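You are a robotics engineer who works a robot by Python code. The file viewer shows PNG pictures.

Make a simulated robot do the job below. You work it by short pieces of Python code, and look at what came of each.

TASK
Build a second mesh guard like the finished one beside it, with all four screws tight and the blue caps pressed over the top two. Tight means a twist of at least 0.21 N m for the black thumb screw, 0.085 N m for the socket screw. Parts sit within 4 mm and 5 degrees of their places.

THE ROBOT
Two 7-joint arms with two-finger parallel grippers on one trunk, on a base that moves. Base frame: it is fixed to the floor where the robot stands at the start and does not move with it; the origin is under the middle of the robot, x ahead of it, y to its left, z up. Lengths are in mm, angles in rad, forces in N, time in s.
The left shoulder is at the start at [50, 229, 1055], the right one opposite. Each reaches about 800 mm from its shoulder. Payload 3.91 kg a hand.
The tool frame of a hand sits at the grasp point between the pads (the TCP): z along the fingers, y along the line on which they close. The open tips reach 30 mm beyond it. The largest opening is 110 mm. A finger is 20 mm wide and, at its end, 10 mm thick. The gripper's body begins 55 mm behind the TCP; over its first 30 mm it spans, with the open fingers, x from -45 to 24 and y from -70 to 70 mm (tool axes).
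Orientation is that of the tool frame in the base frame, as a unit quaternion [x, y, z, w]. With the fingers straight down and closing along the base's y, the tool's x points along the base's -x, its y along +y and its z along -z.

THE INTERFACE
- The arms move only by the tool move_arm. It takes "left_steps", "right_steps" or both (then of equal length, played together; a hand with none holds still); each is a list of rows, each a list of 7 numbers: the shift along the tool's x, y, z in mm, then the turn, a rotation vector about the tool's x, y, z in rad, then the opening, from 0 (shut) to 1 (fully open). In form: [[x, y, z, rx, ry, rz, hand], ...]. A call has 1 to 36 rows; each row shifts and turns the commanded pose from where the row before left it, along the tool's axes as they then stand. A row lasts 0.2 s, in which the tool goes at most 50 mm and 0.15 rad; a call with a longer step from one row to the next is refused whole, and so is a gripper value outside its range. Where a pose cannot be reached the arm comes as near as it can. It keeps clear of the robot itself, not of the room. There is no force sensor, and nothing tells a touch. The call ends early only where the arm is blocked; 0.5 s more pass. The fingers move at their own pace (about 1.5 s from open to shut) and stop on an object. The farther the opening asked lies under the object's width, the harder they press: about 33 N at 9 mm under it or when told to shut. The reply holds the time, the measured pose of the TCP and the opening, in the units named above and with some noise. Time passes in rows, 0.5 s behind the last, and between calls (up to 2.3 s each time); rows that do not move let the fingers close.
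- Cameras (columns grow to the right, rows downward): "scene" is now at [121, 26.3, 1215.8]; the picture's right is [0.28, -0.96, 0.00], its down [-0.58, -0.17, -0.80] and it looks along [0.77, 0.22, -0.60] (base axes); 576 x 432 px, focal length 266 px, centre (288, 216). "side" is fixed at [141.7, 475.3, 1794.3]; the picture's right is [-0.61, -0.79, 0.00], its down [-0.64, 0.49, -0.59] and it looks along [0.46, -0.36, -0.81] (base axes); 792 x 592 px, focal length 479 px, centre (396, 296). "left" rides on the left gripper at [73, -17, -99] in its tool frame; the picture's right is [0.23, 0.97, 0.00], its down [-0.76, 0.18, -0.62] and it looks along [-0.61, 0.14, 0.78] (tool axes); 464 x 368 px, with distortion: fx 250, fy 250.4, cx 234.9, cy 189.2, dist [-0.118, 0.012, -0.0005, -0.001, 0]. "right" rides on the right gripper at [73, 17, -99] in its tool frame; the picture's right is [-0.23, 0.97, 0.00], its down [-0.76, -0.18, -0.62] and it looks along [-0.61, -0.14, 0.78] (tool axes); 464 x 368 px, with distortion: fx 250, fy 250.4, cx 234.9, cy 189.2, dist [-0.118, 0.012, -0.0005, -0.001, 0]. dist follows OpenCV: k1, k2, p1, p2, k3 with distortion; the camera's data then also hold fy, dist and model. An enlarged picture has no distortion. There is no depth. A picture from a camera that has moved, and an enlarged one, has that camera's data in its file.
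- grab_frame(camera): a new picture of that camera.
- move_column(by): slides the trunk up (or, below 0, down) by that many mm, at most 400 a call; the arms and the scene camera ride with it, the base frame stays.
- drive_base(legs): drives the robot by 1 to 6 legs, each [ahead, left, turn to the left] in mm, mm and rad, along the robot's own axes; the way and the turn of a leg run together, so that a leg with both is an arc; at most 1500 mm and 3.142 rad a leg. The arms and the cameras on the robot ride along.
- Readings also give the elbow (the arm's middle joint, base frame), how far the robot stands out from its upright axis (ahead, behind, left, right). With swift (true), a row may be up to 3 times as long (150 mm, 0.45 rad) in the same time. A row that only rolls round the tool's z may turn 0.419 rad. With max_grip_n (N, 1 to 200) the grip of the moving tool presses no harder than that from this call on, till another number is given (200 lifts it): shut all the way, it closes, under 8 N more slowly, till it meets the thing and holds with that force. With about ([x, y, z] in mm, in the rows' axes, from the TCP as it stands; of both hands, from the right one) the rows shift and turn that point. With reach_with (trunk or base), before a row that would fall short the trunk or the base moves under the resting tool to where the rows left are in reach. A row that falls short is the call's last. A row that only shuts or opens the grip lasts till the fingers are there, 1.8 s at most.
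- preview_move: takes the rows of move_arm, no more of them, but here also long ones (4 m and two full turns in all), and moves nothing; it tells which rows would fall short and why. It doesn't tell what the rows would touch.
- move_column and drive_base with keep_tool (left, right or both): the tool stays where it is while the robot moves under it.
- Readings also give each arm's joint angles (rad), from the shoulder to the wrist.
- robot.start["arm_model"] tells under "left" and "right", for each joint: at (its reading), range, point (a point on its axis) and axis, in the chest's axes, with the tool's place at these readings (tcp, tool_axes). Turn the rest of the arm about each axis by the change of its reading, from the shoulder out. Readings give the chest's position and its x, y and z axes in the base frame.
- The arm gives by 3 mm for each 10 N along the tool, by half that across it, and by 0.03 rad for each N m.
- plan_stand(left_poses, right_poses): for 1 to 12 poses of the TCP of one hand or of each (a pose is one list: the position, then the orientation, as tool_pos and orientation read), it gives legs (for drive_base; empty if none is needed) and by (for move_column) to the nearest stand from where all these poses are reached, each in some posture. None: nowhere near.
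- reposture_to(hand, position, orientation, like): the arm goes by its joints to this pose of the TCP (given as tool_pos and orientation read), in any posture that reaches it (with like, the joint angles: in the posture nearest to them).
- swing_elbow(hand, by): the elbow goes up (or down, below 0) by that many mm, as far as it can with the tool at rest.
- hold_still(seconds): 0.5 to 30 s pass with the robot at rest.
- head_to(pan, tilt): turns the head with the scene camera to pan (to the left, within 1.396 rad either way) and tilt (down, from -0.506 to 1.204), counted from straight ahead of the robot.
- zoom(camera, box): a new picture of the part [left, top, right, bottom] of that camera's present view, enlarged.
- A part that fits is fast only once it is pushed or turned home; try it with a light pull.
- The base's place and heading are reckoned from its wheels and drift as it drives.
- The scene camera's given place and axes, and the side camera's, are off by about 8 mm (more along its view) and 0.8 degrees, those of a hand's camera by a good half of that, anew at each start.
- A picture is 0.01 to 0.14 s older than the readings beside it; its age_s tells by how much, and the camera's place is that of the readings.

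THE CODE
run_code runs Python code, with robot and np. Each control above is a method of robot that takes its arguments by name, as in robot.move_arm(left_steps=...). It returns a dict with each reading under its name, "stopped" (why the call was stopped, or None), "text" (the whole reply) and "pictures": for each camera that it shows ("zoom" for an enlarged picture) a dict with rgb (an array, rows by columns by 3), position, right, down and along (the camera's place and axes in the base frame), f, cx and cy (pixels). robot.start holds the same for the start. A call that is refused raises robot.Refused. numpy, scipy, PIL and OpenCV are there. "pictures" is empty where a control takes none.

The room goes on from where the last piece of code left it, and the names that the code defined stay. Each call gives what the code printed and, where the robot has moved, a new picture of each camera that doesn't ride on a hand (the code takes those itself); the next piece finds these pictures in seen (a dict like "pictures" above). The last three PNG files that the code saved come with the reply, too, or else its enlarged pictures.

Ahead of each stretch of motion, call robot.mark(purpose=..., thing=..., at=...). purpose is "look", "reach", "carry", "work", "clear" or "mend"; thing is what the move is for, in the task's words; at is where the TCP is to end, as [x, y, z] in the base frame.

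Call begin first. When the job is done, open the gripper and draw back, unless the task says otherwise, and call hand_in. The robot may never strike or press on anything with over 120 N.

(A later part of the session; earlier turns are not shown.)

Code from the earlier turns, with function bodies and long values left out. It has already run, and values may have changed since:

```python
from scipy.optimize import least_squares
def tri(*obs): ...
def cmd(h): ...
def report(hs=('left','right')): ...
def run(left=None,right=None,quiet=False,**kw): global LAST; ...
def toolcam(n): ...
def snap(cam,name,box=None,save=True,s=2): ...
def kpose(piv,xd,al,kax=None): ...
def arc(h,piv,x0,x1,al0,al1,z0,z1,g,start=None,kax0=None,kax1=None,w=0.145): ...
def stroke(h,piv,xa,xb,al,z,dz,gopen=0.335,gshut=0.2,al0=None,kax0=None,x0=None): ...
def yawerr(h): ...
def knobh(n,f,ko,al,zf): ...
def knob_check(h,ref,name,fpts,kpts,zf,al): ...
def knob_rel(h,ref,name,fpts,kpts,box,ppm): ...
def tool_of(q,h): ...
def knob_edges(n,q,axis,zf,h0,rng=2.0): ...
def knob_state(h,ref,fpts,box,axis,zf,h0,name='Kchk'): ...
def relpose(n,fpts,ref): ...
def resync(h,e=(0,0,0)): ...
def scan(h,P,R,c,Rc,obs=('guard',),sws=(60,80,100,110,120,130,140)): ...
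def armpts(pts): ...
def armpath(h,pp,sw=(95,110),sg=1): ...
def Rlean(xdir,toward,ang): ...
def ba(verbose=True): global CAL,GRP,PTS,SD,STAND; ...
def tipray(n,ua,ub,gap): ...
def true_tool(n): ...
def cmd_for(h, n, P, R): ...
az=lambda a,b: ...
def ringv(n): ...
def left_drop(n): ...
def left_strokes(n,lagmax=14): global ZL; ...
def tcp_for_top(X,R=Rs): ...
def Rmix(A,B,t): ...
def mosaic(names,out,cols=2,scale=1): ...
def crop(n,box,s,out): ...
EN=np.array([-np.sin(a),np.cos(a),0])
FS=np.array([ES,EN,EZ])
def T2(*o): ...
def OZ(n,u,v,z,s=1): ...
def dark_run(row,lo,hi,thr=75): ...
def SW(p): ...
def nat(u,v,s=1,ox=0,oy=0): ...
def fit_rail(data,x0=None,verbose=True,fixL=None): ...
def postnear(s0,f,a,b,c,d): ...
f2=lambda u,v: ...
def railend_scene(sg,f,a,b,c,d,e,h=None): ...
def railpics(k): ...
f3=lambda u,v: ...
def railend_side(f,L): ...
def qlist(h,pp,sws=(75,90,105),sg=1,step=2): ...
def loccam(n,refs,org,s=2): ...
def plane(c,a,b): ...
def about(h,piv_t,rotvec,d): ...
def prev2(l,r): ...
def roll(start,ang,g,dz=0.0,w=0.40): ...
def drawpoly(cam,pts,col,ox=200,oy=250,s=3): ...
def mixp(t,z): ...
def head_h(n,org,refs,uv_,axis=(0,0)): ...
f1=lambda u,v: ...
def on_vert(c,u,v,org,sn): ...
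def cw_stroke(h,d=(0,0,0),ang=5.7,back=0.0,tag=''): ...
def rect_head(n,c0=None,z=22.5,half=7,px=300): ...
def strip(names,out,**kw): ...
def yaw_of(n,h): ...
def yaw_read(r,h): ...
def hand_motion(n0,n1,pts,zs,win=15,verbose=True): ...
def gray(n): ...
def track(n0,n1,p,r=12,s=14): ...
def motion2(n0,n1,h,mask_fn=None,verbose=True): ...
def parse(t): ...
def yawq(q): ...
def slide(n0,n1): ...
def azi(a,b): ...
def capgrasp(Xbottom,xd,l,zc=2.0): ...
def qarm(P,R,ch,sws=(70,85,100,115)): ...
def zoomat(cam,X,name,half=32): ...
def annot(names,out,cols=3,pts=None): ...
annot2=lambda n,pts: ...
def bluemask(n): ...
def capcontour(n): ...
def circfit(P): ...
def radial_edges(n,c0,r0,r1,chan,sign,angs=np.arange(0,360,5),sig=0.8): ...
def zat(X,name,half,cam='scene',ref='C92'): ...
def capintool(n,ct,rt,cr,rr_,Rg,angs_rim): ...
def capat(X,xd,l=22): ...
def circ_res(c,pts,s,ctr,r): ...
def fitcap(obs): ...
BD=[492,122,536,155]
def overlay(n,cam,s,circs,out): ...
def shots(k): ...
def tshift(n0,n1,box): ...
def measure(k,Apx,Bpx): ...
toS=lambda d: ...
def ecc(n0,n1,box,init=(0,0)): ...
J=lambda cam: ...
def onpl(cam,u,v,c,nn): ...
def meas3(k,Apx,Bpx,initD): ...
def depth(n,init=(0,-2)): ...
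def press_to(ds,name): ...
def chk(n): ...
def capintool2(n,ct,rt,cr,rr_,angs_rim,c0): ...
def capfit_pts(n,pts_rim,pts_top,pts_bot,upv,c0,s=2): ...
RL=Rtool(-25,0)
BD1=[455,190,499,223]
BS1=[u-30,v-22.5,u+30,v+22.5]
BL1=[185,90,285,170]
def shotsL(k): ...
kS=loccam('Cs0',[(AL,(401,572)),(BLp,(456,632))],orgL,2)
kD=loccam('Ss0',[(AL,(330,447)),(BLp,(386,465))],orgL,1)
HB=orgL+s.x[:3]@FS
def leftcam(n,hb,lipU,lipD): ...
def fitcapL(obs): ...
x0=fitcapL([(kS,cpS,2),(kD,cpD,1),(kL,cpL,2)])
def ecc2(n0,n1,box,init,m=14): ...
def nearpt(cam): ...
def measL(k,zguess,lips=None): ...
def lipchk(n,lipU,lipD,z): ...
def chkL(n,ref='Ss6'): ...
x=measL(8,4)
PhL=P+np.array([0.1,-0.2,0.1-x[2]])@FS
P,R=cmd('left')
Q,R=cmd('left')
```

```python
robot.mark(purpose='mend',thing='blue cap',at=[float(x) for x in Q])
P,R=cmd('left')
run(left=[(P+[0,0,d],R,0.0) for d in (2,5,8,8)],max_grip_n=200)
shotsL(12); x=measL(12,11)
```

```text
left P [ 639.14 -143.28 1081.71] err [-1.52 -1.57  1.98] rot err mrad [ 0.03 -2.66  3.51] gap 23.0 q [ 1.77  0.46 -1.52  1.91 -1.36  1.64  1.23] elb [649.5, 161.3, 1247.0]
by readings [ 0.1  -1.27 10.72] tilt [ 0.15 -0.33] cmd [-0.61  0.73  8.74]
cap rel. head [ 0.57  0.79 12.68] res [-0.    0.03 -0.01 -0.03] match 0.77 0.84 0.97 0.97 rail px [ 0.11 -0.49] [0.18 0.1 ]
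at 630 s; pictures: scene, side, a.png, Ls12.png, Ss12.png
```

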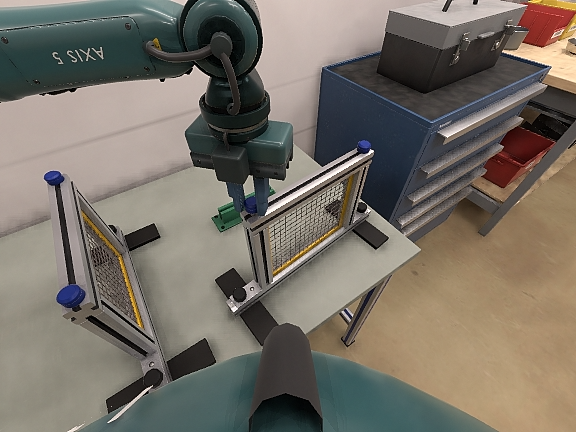

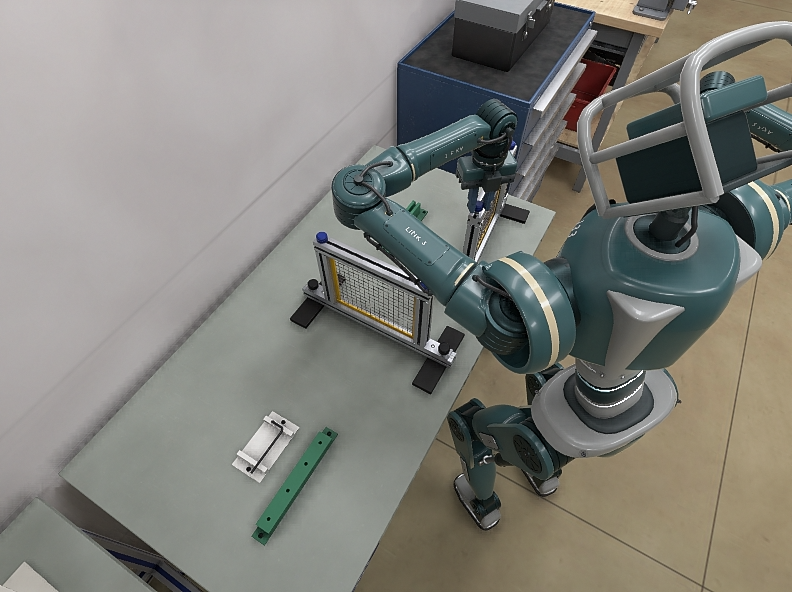

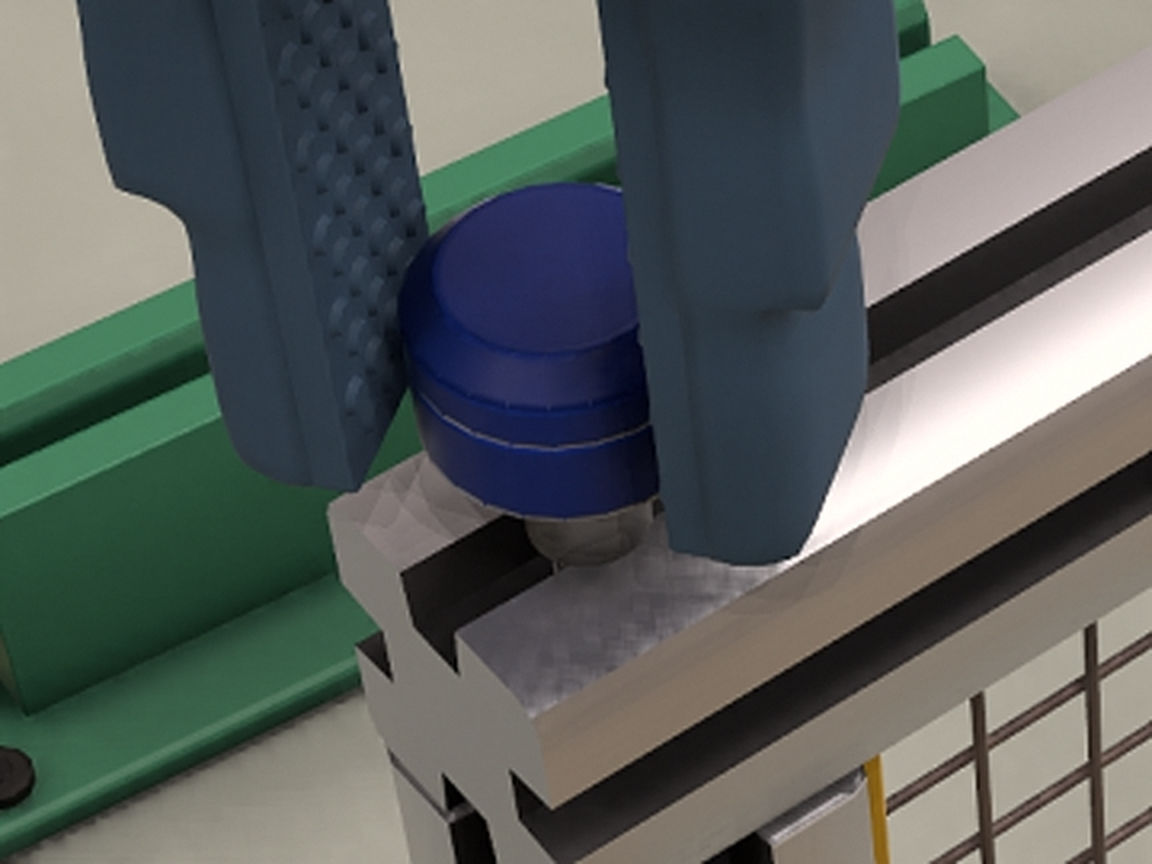

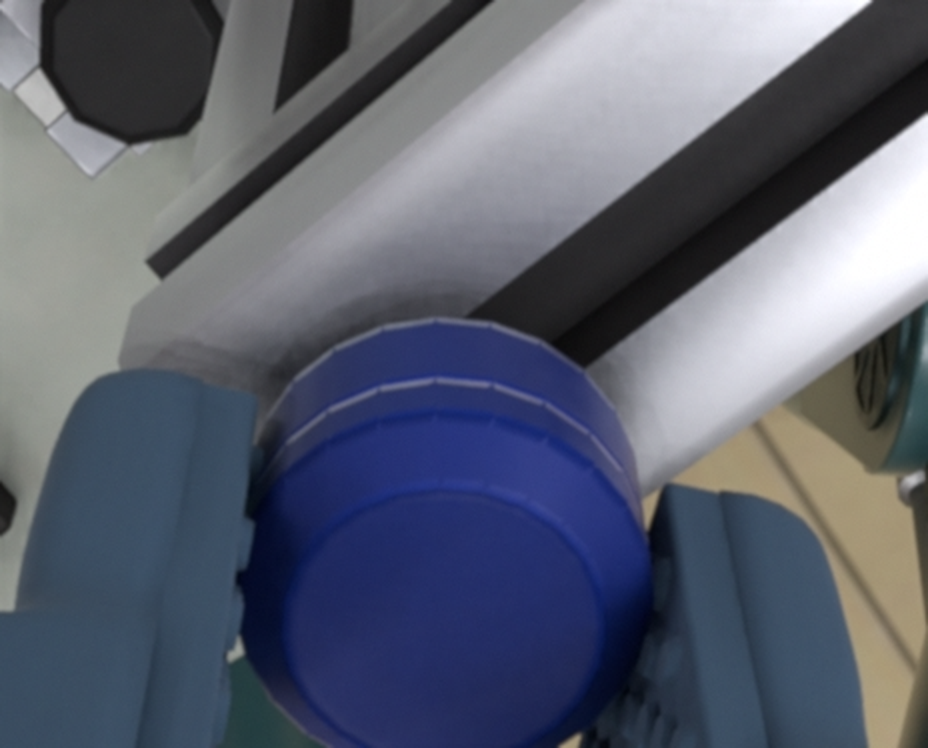

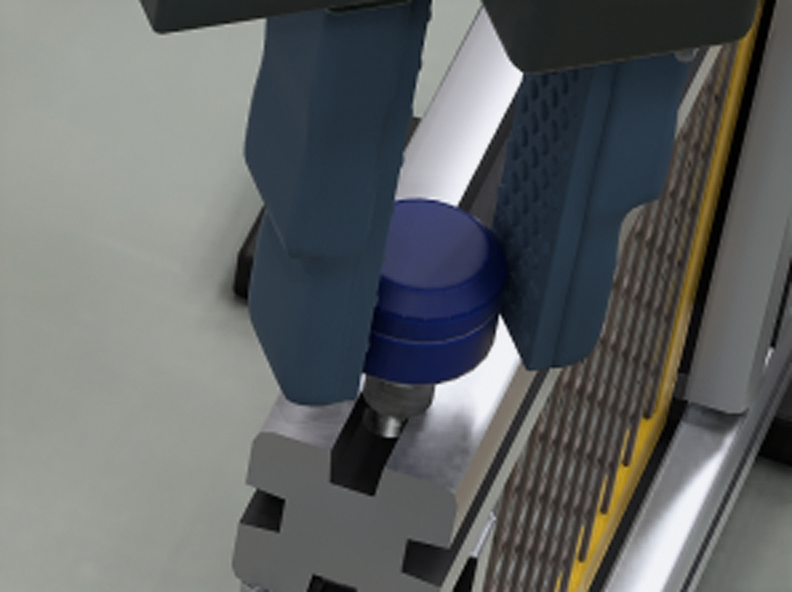

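```python
for lab,ps,pd,xc in [('grip1',(678,473),(544,322),x0),('grip2',(678,570),(531,381),np.array([0.52,0.3,8.66])),('grip3',(672,550),(534,370),np.array([0.57,0.79,12.68]))]:
    X,e=tri((kS,*nat(*ps,2)),(kD,*pd)); print(lab,'corner rel cap (tool axes)',RL.T@(X-HB-xc@FS),e.round(2))
def lipchk2(n,lipU,lipD,bot):
    cam=toolcam(n); Rt=true_tool(n)[1]; upv=Rt.T@[0,0,1.]; en=Rt.T@EN
    so=least_squares(lambda c:np.array([np.linalg.norm(onpl(cam,*nat(u,v,2),np.array([c[0],c[1],32.]),upv)-[c[0],c[1],32.])-12.0 for u,v in bot]),[1,0]); c=np.array([*so.x,32.])
    print(n,c,'lips n rel. cap',np.round([(onpl(cam,*nat(u,v,2),c,upv)-c)@en for u,v in lipU+lipD],2))
lipchk2('Ls6',[(540,343),(928,44)],[(620,427),(928,203)],[(285,378),(325,347),(378,326),(434,320),(490,325),(540,345),(582,376)])
```

```text
grip1 corner rel cap (tool axes) [-11.92  12.43  -2.65] [0.1 0.1]
grip2 corner rel cap (tool axes) [-14.16  12.68  -4.21] [0.17 0.17]
grip3 corner rel cap (tool axes) [-14.85  12.93  -2.73] [0.23 0.23]
Ls6 [ 2.88 -0.66 32.  ] lips n rel. cap [ 4.01  4.   -3.3  -3.47]
at 630 s; pictures: none, as the robot has not moved
```

```python
robot.mark(purpose='work',thing='blue cap',at=[float(x) for x in Q])
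P,R=cmd('left')
for i,d in enumerate((0.5,1.0,1.7)):
    run(left=[(P-[0,0,d],R,0.0)]*(2 if i<2 else 3),quiet=True); n='St%d'%i; snap('side',n,BD1,save=False)
    print(d,'cap px',ecc2('Ss12',n,(385,270,495,380),(0,5))[0].round(2))
run(left=[(P-[0,0,d],R,0.0) for d in (3.8,5.8,7.4,8.6)])
shotsL(13); x=measL(13,4)
```

```text
0.5 cap px [4.22 3.88]
1.0 cap px [-1.83  5.74]
1.7 cap px [-2.5  12.34]
left P [ 638.79 -142.65 1076.17] err [-1.86 -0.94  5.05] rot err mrad [-0.53 -3.01  2.43] gap 23.0 q [ 1.76  0.46 -1.53  1.92 -1.38  1.63  1.24] elb [650.4, 161.5, 1244.8]
by readings [-0.59 -1.28  5.19] tilt [ 0.11 -0.33] cmd [-0.61  0.73  0.14]
cap rel. head [1.57 0.64 5.02] res [-0.    0.04 -0.01 -0.04] match 0.51 0.58 0.97 0.98 rail px [ 0.34 -1.09] [0.19 0.09]
at 633 s; pictures: scene, side, a.png, Ls13.png, Ss13.png
```

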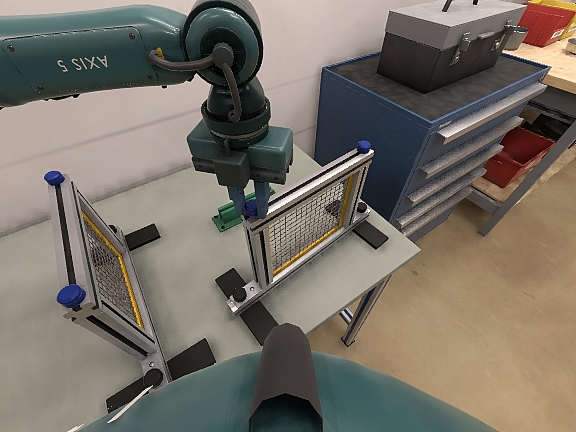

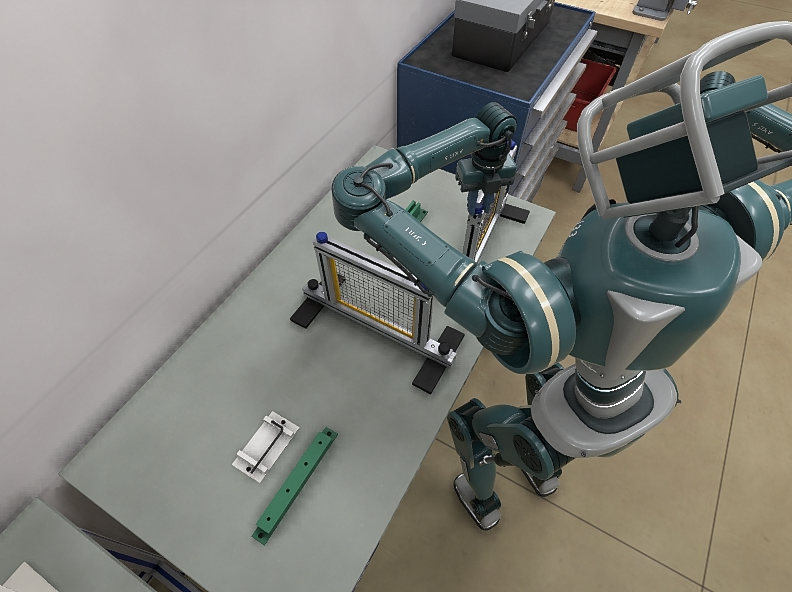

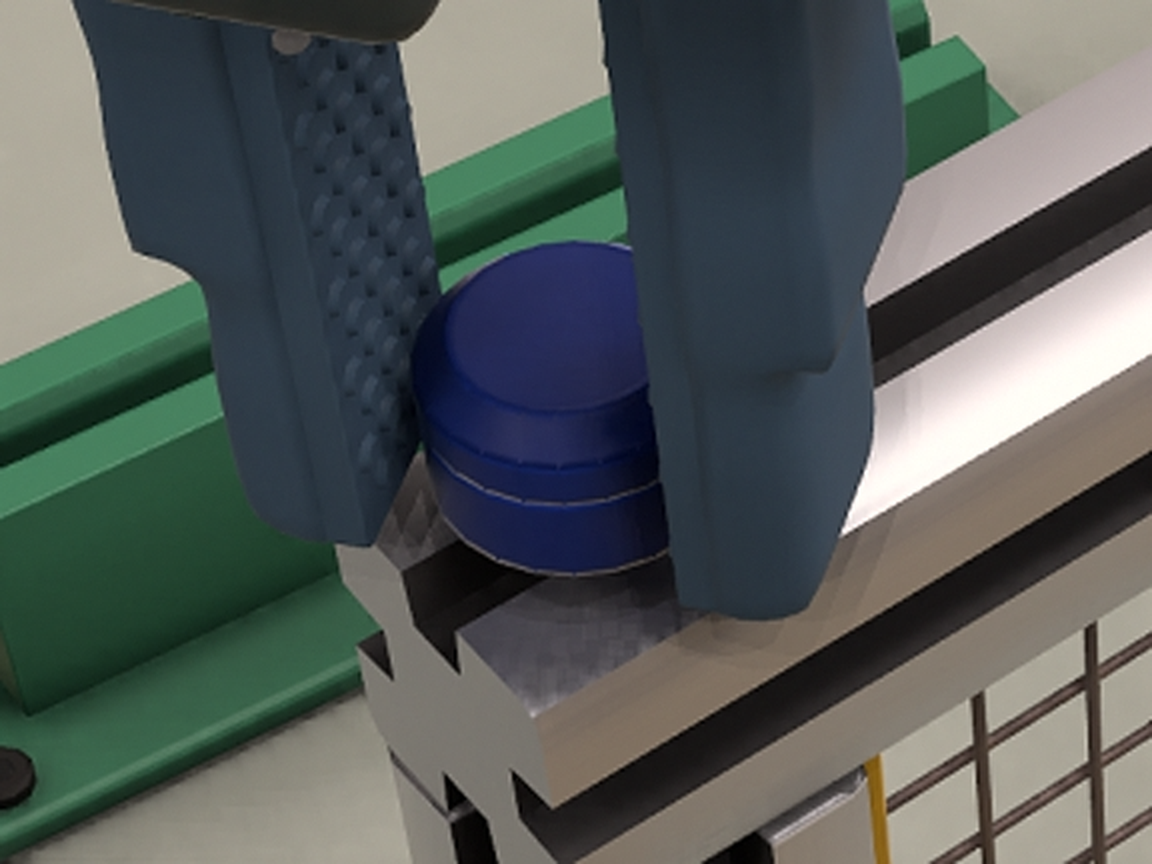

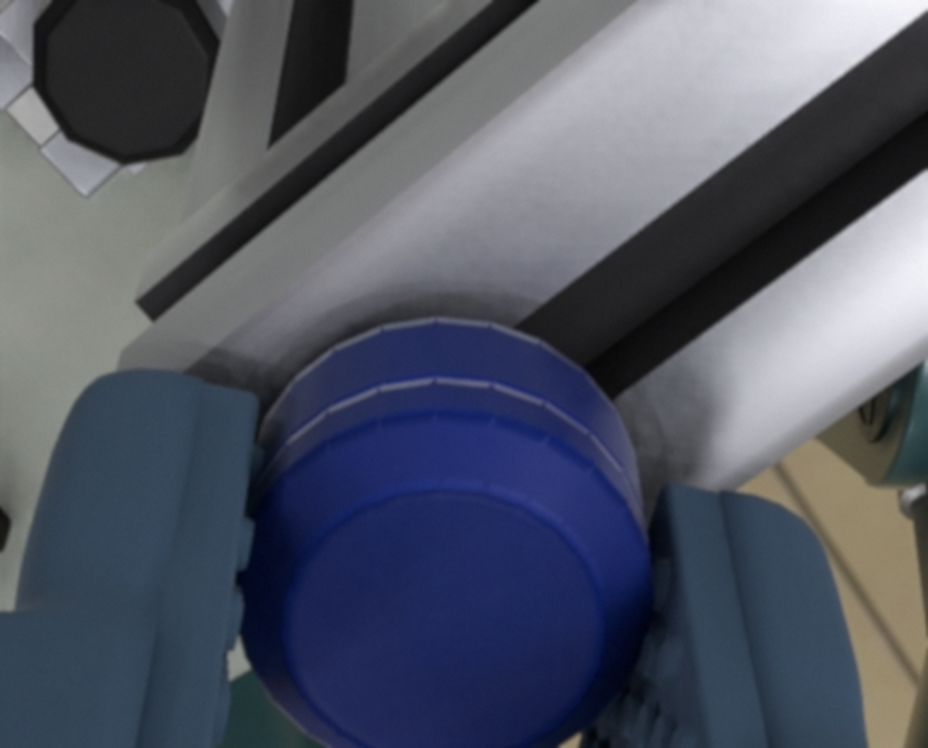

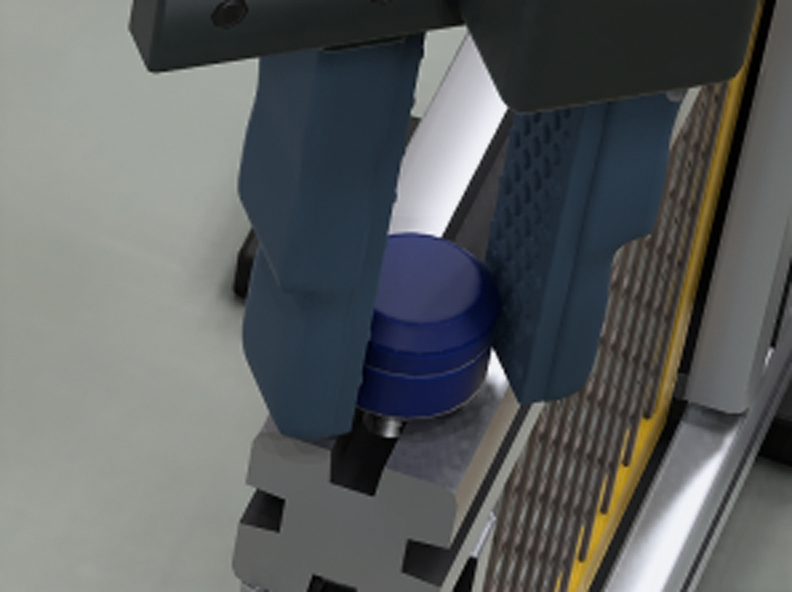

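```python
x=measL(13,6.5)
lipchk('Ls13',[(515,325),(928,12)],[(612,397),(928,168)],x[2]+0.2)
lipchk('Ls12',[(470,312),(868,2)],[(587,367),(928,112)],12.9)
```

```text
cap rel. head [0.83 0.98 6.01] res [-0.    0.01 -0.   -0.01] match 0.69 0.79 0.97 0.98 rail px [ 0.34 -1.09] [0.19 0.09]
Ls13 lips n rel. cap [ 5.3   4.89 -2.3  -2.65]
Ls12 lips n rel. cap [ 5.42  5.25 -2.37 -2.5 ]
at 633 s; pictures: none, as the robot has not moved
```

```python
P,R=cmd('left')
run(left=[(P+np.array(d)@FS,R,0.0) for d in ([-0.2,-0.2,1.0],[-0.6,-0.6,1.3],[-0.7,-0.7,1.0],[-0.7,-0.7,0.8])])
shotsL(14); x=measL(14,5.3)
```

```text
left P [ 638.8  -142.65 1076.14] err [-0.91 -1.23  4.21] rot err mrad [-0.37 -2.13  2.56] gap 23.0 q [ 1.76  0.46 -1.53  1.92 -1.38  1.63  1.24] elb [650.4, 161.5, 1244.8]
by readings [-0.61 -1.29  5.16] tilt [ 0.15 -0.29] cmd [-1.31  0.03  0.94]
cap rel. head [0.64 0.88 6.27] res [-0.    0.03 -0.01 -0.03] match 0.68 0.8 0.98 0.98 rail px [ 0.07 -1.17] [0.19 0.1 ]
at 634 s; pictures: scene, side, a.png, Ls14.png, Ss14.png
```

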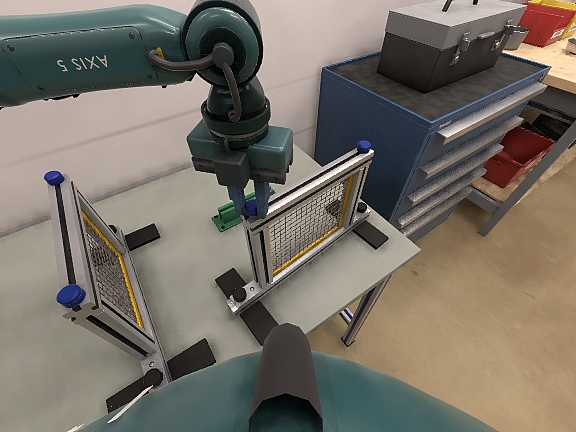

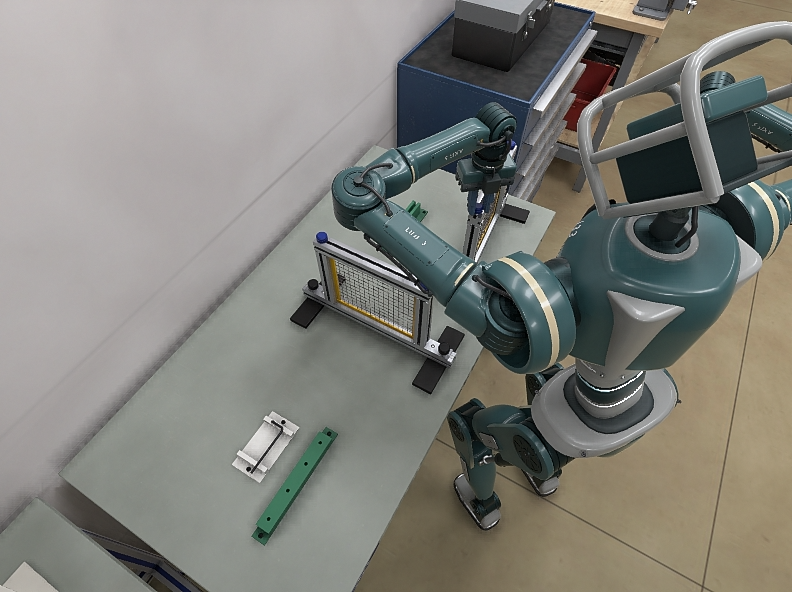

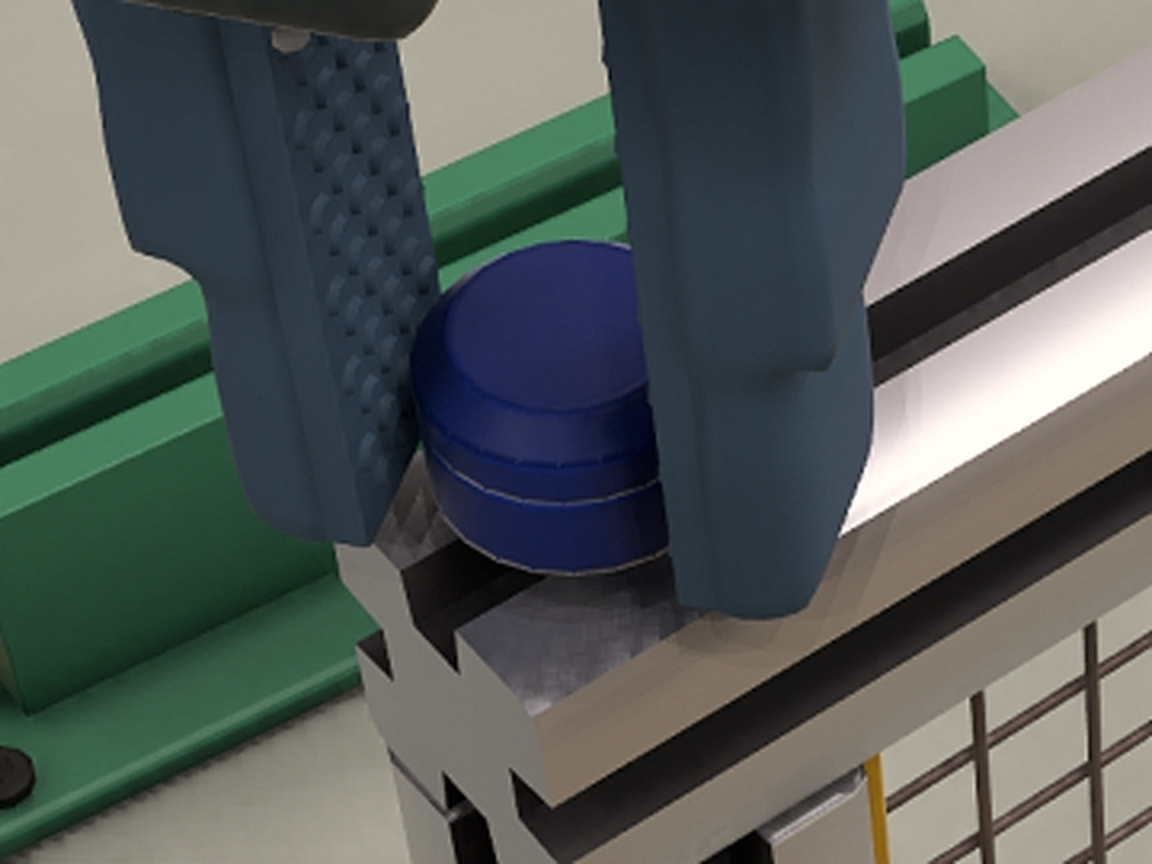

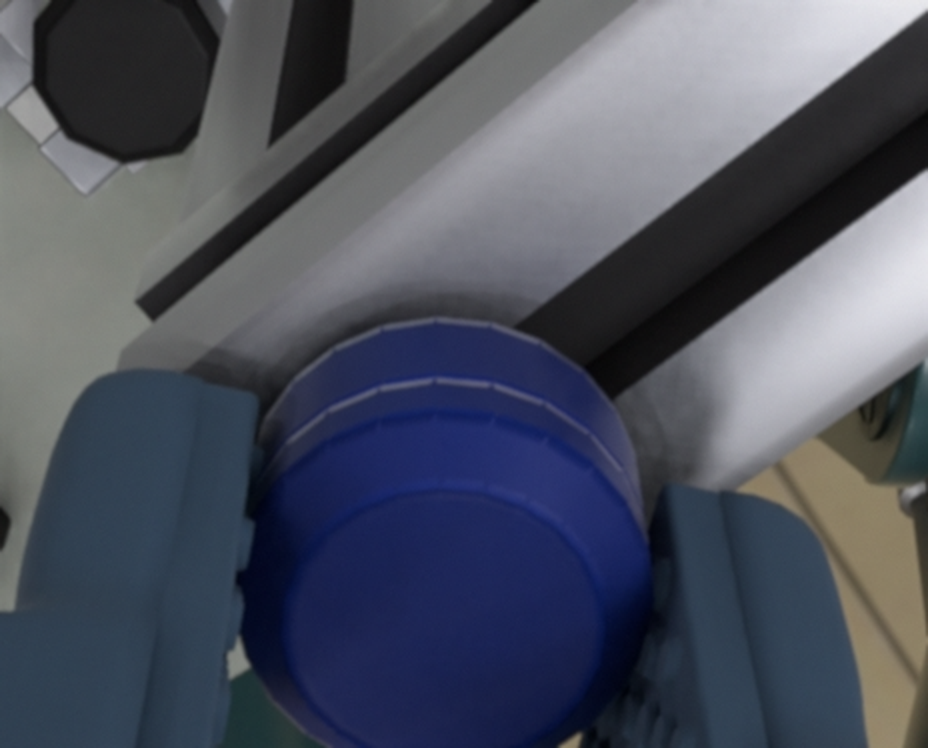

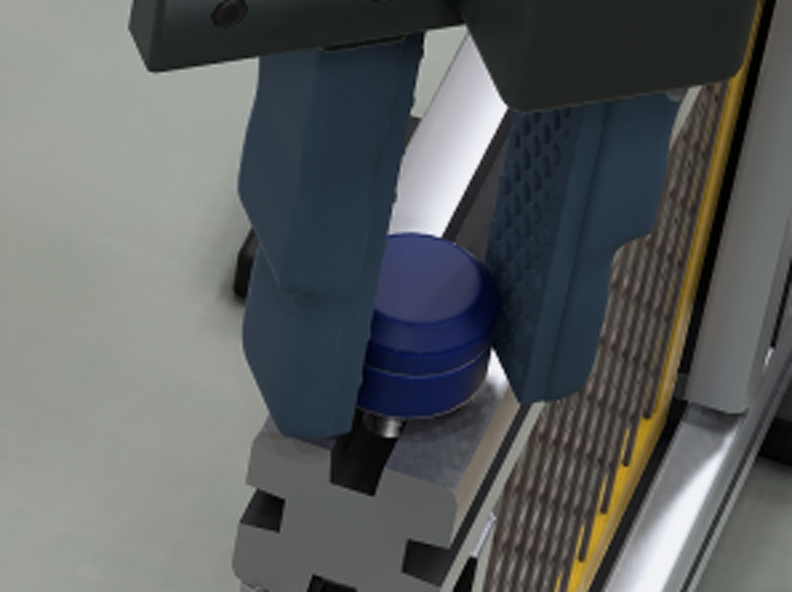

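```python
P,R=cmd('left')
run(left=[(P+np.array(d)@FS,R,0.0) for d in ([0,0,0.8],[0,0,1.6],[0,0,1.6])])
shotsL(15); x=measL(15,6.0)
```

```text
left P [ 638.83 -142.61 1076.2 ] err [-0.88 -1.19  2.67] rot err mrad [-0.01 -1.41  2.55] gap 23.0 q [ 1.76  0.46 -1.53  1.92 -1.37  1.63  1.24] elb [650.4, 161.5, 1244.8]
by readings [-0.65 -1.26  5.21] tilt [ 0.18 -0.27] cmd [-1.31  0.03  2.54]
cap rel. head [0.72 0.92 6.22] res [-0.    0.04 -0.01 -0.04] match 0.68 0.81 0.97 0.98 rail px [-0.22 -0.84] [0.19 0.1 ]
at 635 s; pictures: scene, side, a.png, Ls15.png, Ss15.png
```

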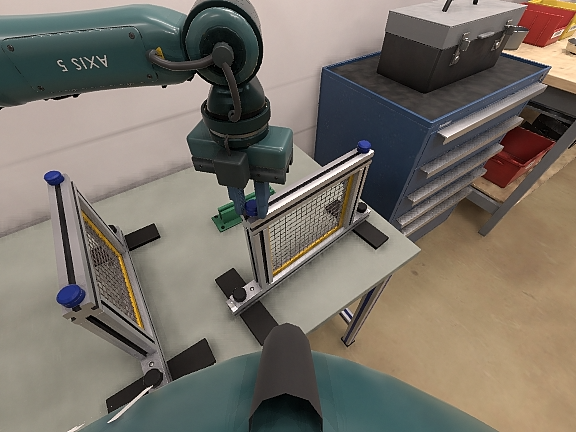

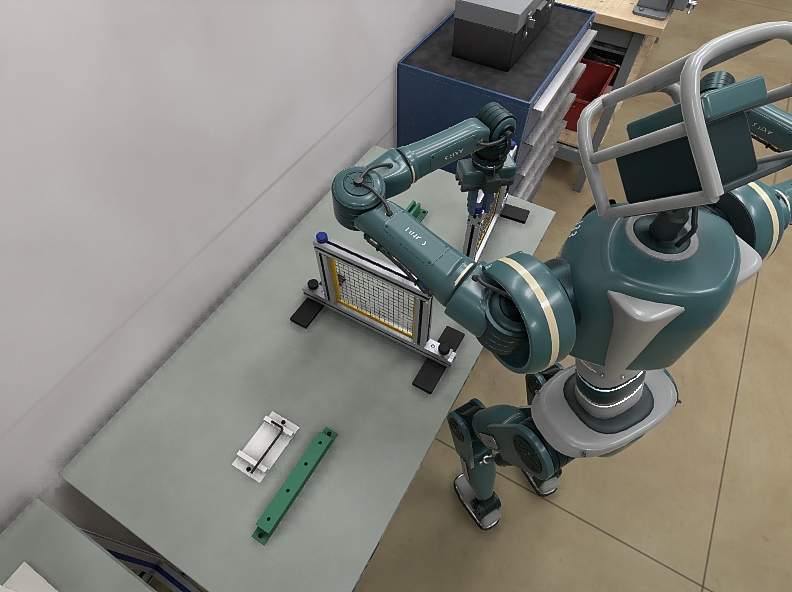

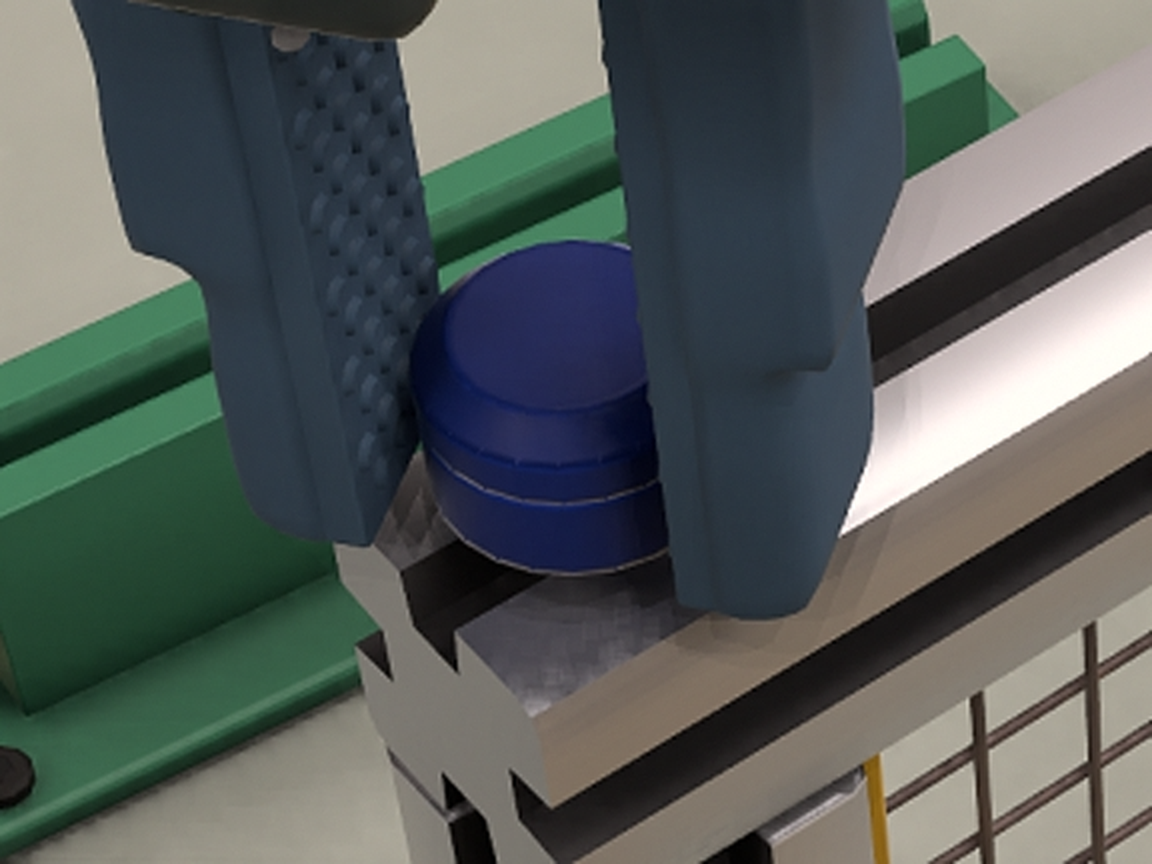

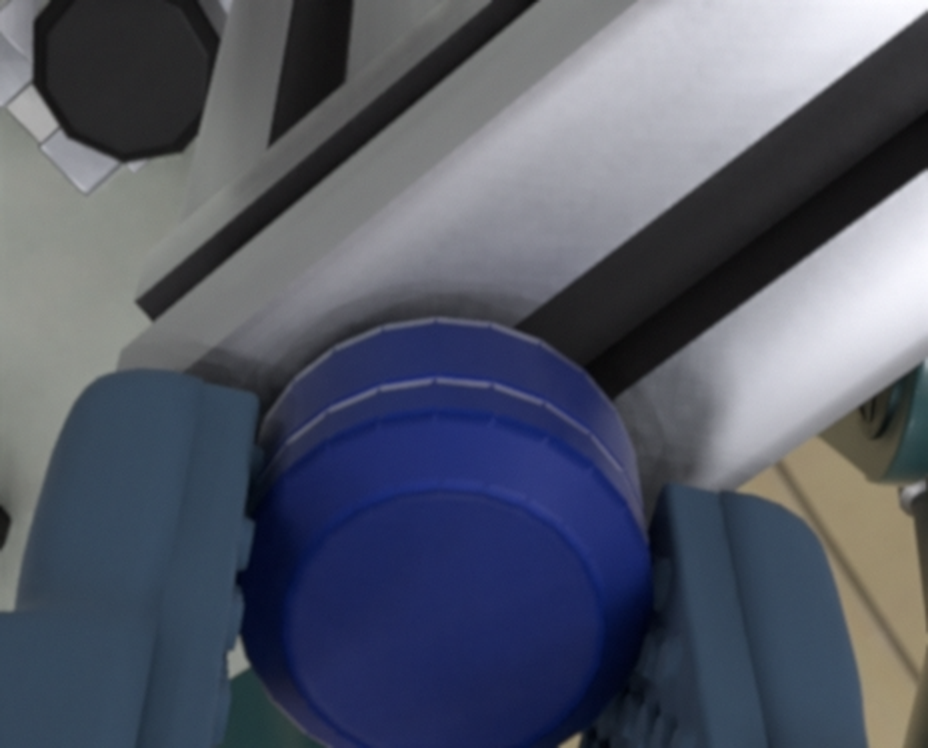

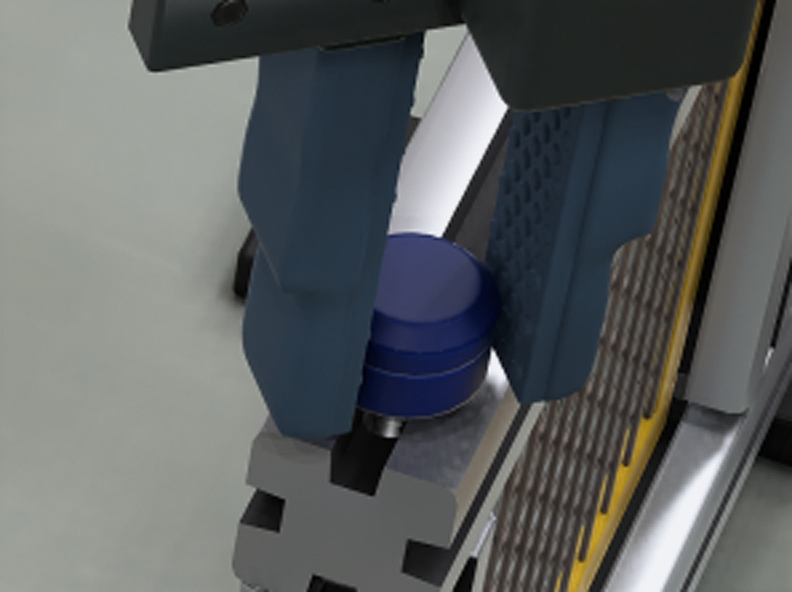

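```python
P,R=cmd('left')
PN=P+np.array([0.7,0.75,0])@FS   # about neutral, cap at z=6.2
def stage(ds,k,zg):
    run(left=[(PN-[0,0,d],R,0.0) for d in ds],quiet=True); shotsL(k); return measL(k,zg)
x=stage([1.5,3.2,4.6,4.6],16,5.0)
```

```text
by readings [-0.36 -1.32  5.17] tilt [ 0.16 -0.29] cmd [-0.61  0.78 -2.06]
cap rel. head [1.04 0.89 6.06] res [-0.    0.02 -0.   -0.02] match 0.69 0.8 0.97 0.98 rail px [ 1.17 -2.23] [0.18 0.09]
at 636 s; pictures: scene, side, a.png, Ls16.png, Ss16.png
```

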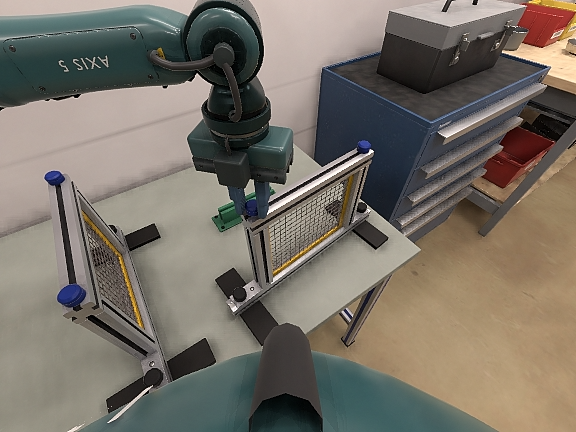

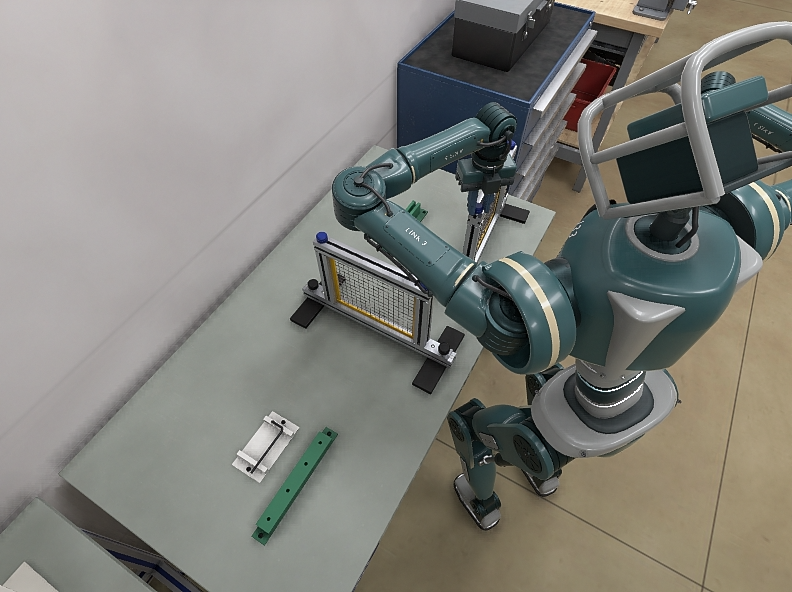

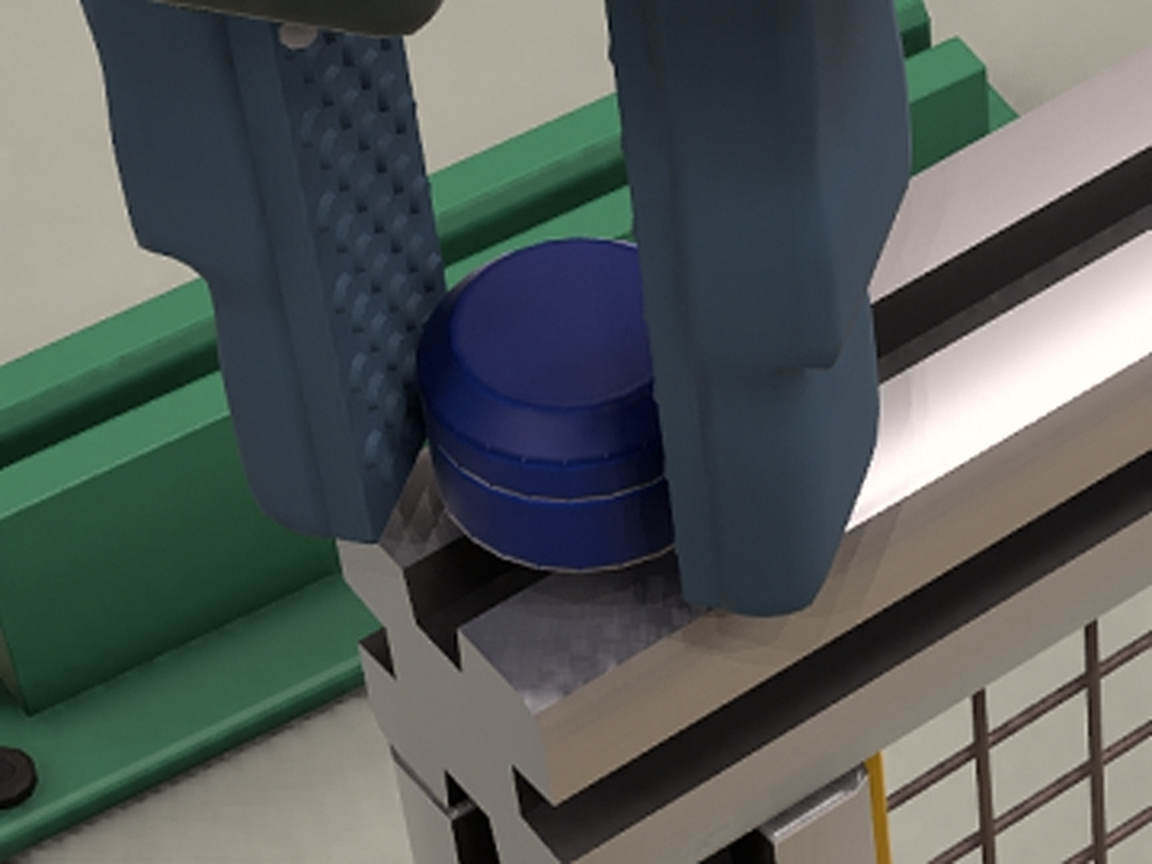

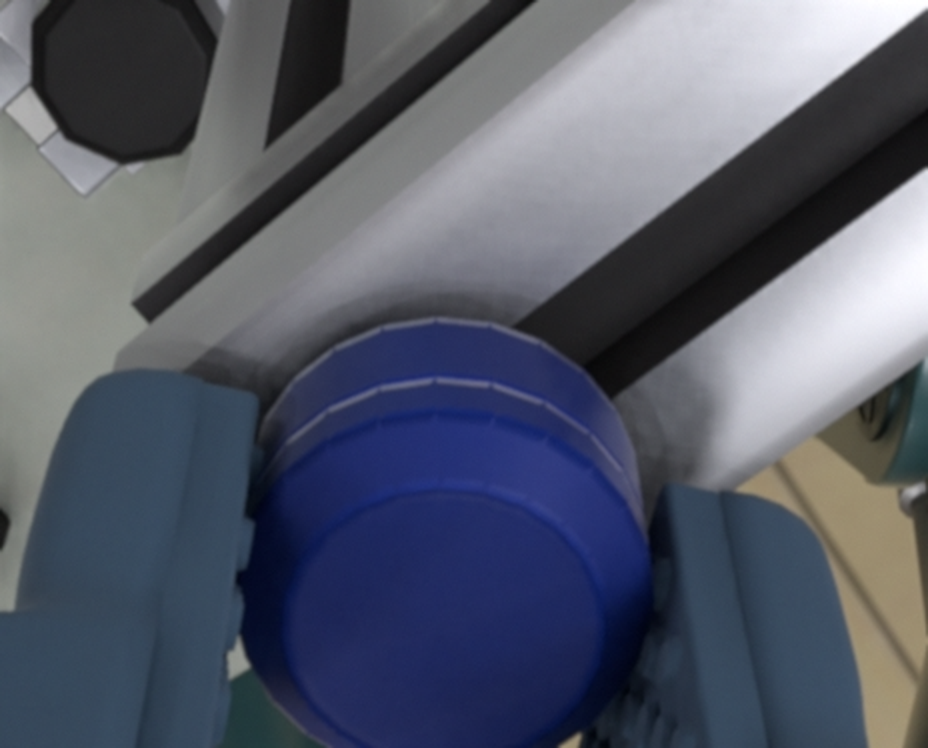

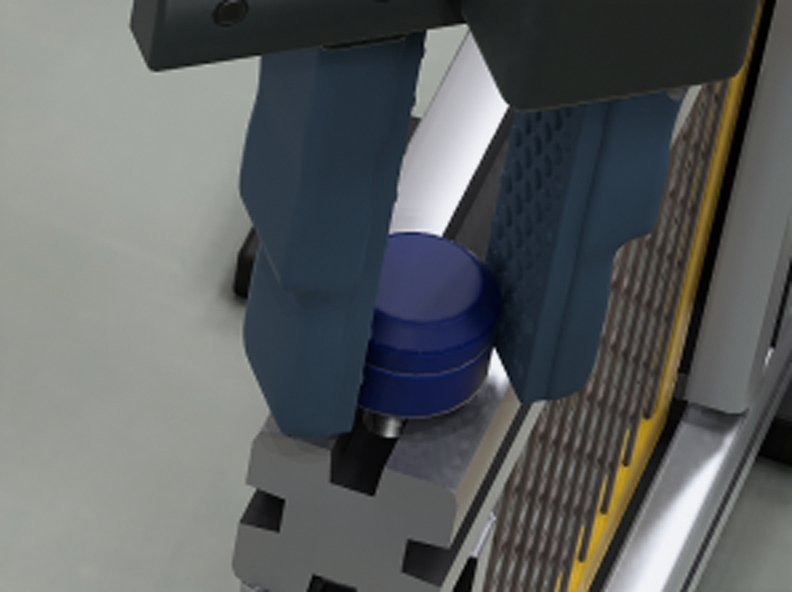

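```python
shotsL(17); m=measL(17,6.1)
snap('side','Sfull',None); 
mosaic(['Cs17','Ls17','Ss17'],'m.png',cols=2)
print(BD,BD1,BS1,BL1)
report()
```

```text
by readings [-0.36 -1.32  5.17] tilt [ 0.16 -0.29] cmd [-0.61  0.78 -2.06]
cap rel. head [1.06 0.9  6.07] res [-0.    0.03 -0.01 -0.03] match 0.69 0.81 0.97 0.98 rail px [ 1.16 -2.23] [0.18 0.09]
[492, 122, 536, 155] [455, 190, 499, 223] [np.float64(222.9597565367963), np.float64(186.77997995226622), np.float64(282.9597565367963), np.float64(231.77997995226622)] [185, 90, 285, 170]
left P [ 638.9  -142.89 1076.15] err [-1.8  -1.2   7.22] rot err mrad [-0.23 -2.    1.93] gap 23.0 q [ 1.75  0.45 -1.53  1.92 -1.38  1.63  1.23] elb [650.4, 161.5, 1244.8]
right P [ 466.21 -551.78 1088.42] err [-2.27  0.17 -2.38] rot err mrad [-1.56  1.67  1.83] gap 19.4 q [ 1.78  1.68 -1.41  2.35 -1.49  1.78  2.16] elb [187.0, -649.1, 1190.5]
at 636 s; pictures: Ss17.png, Sfull.png, m.png
```

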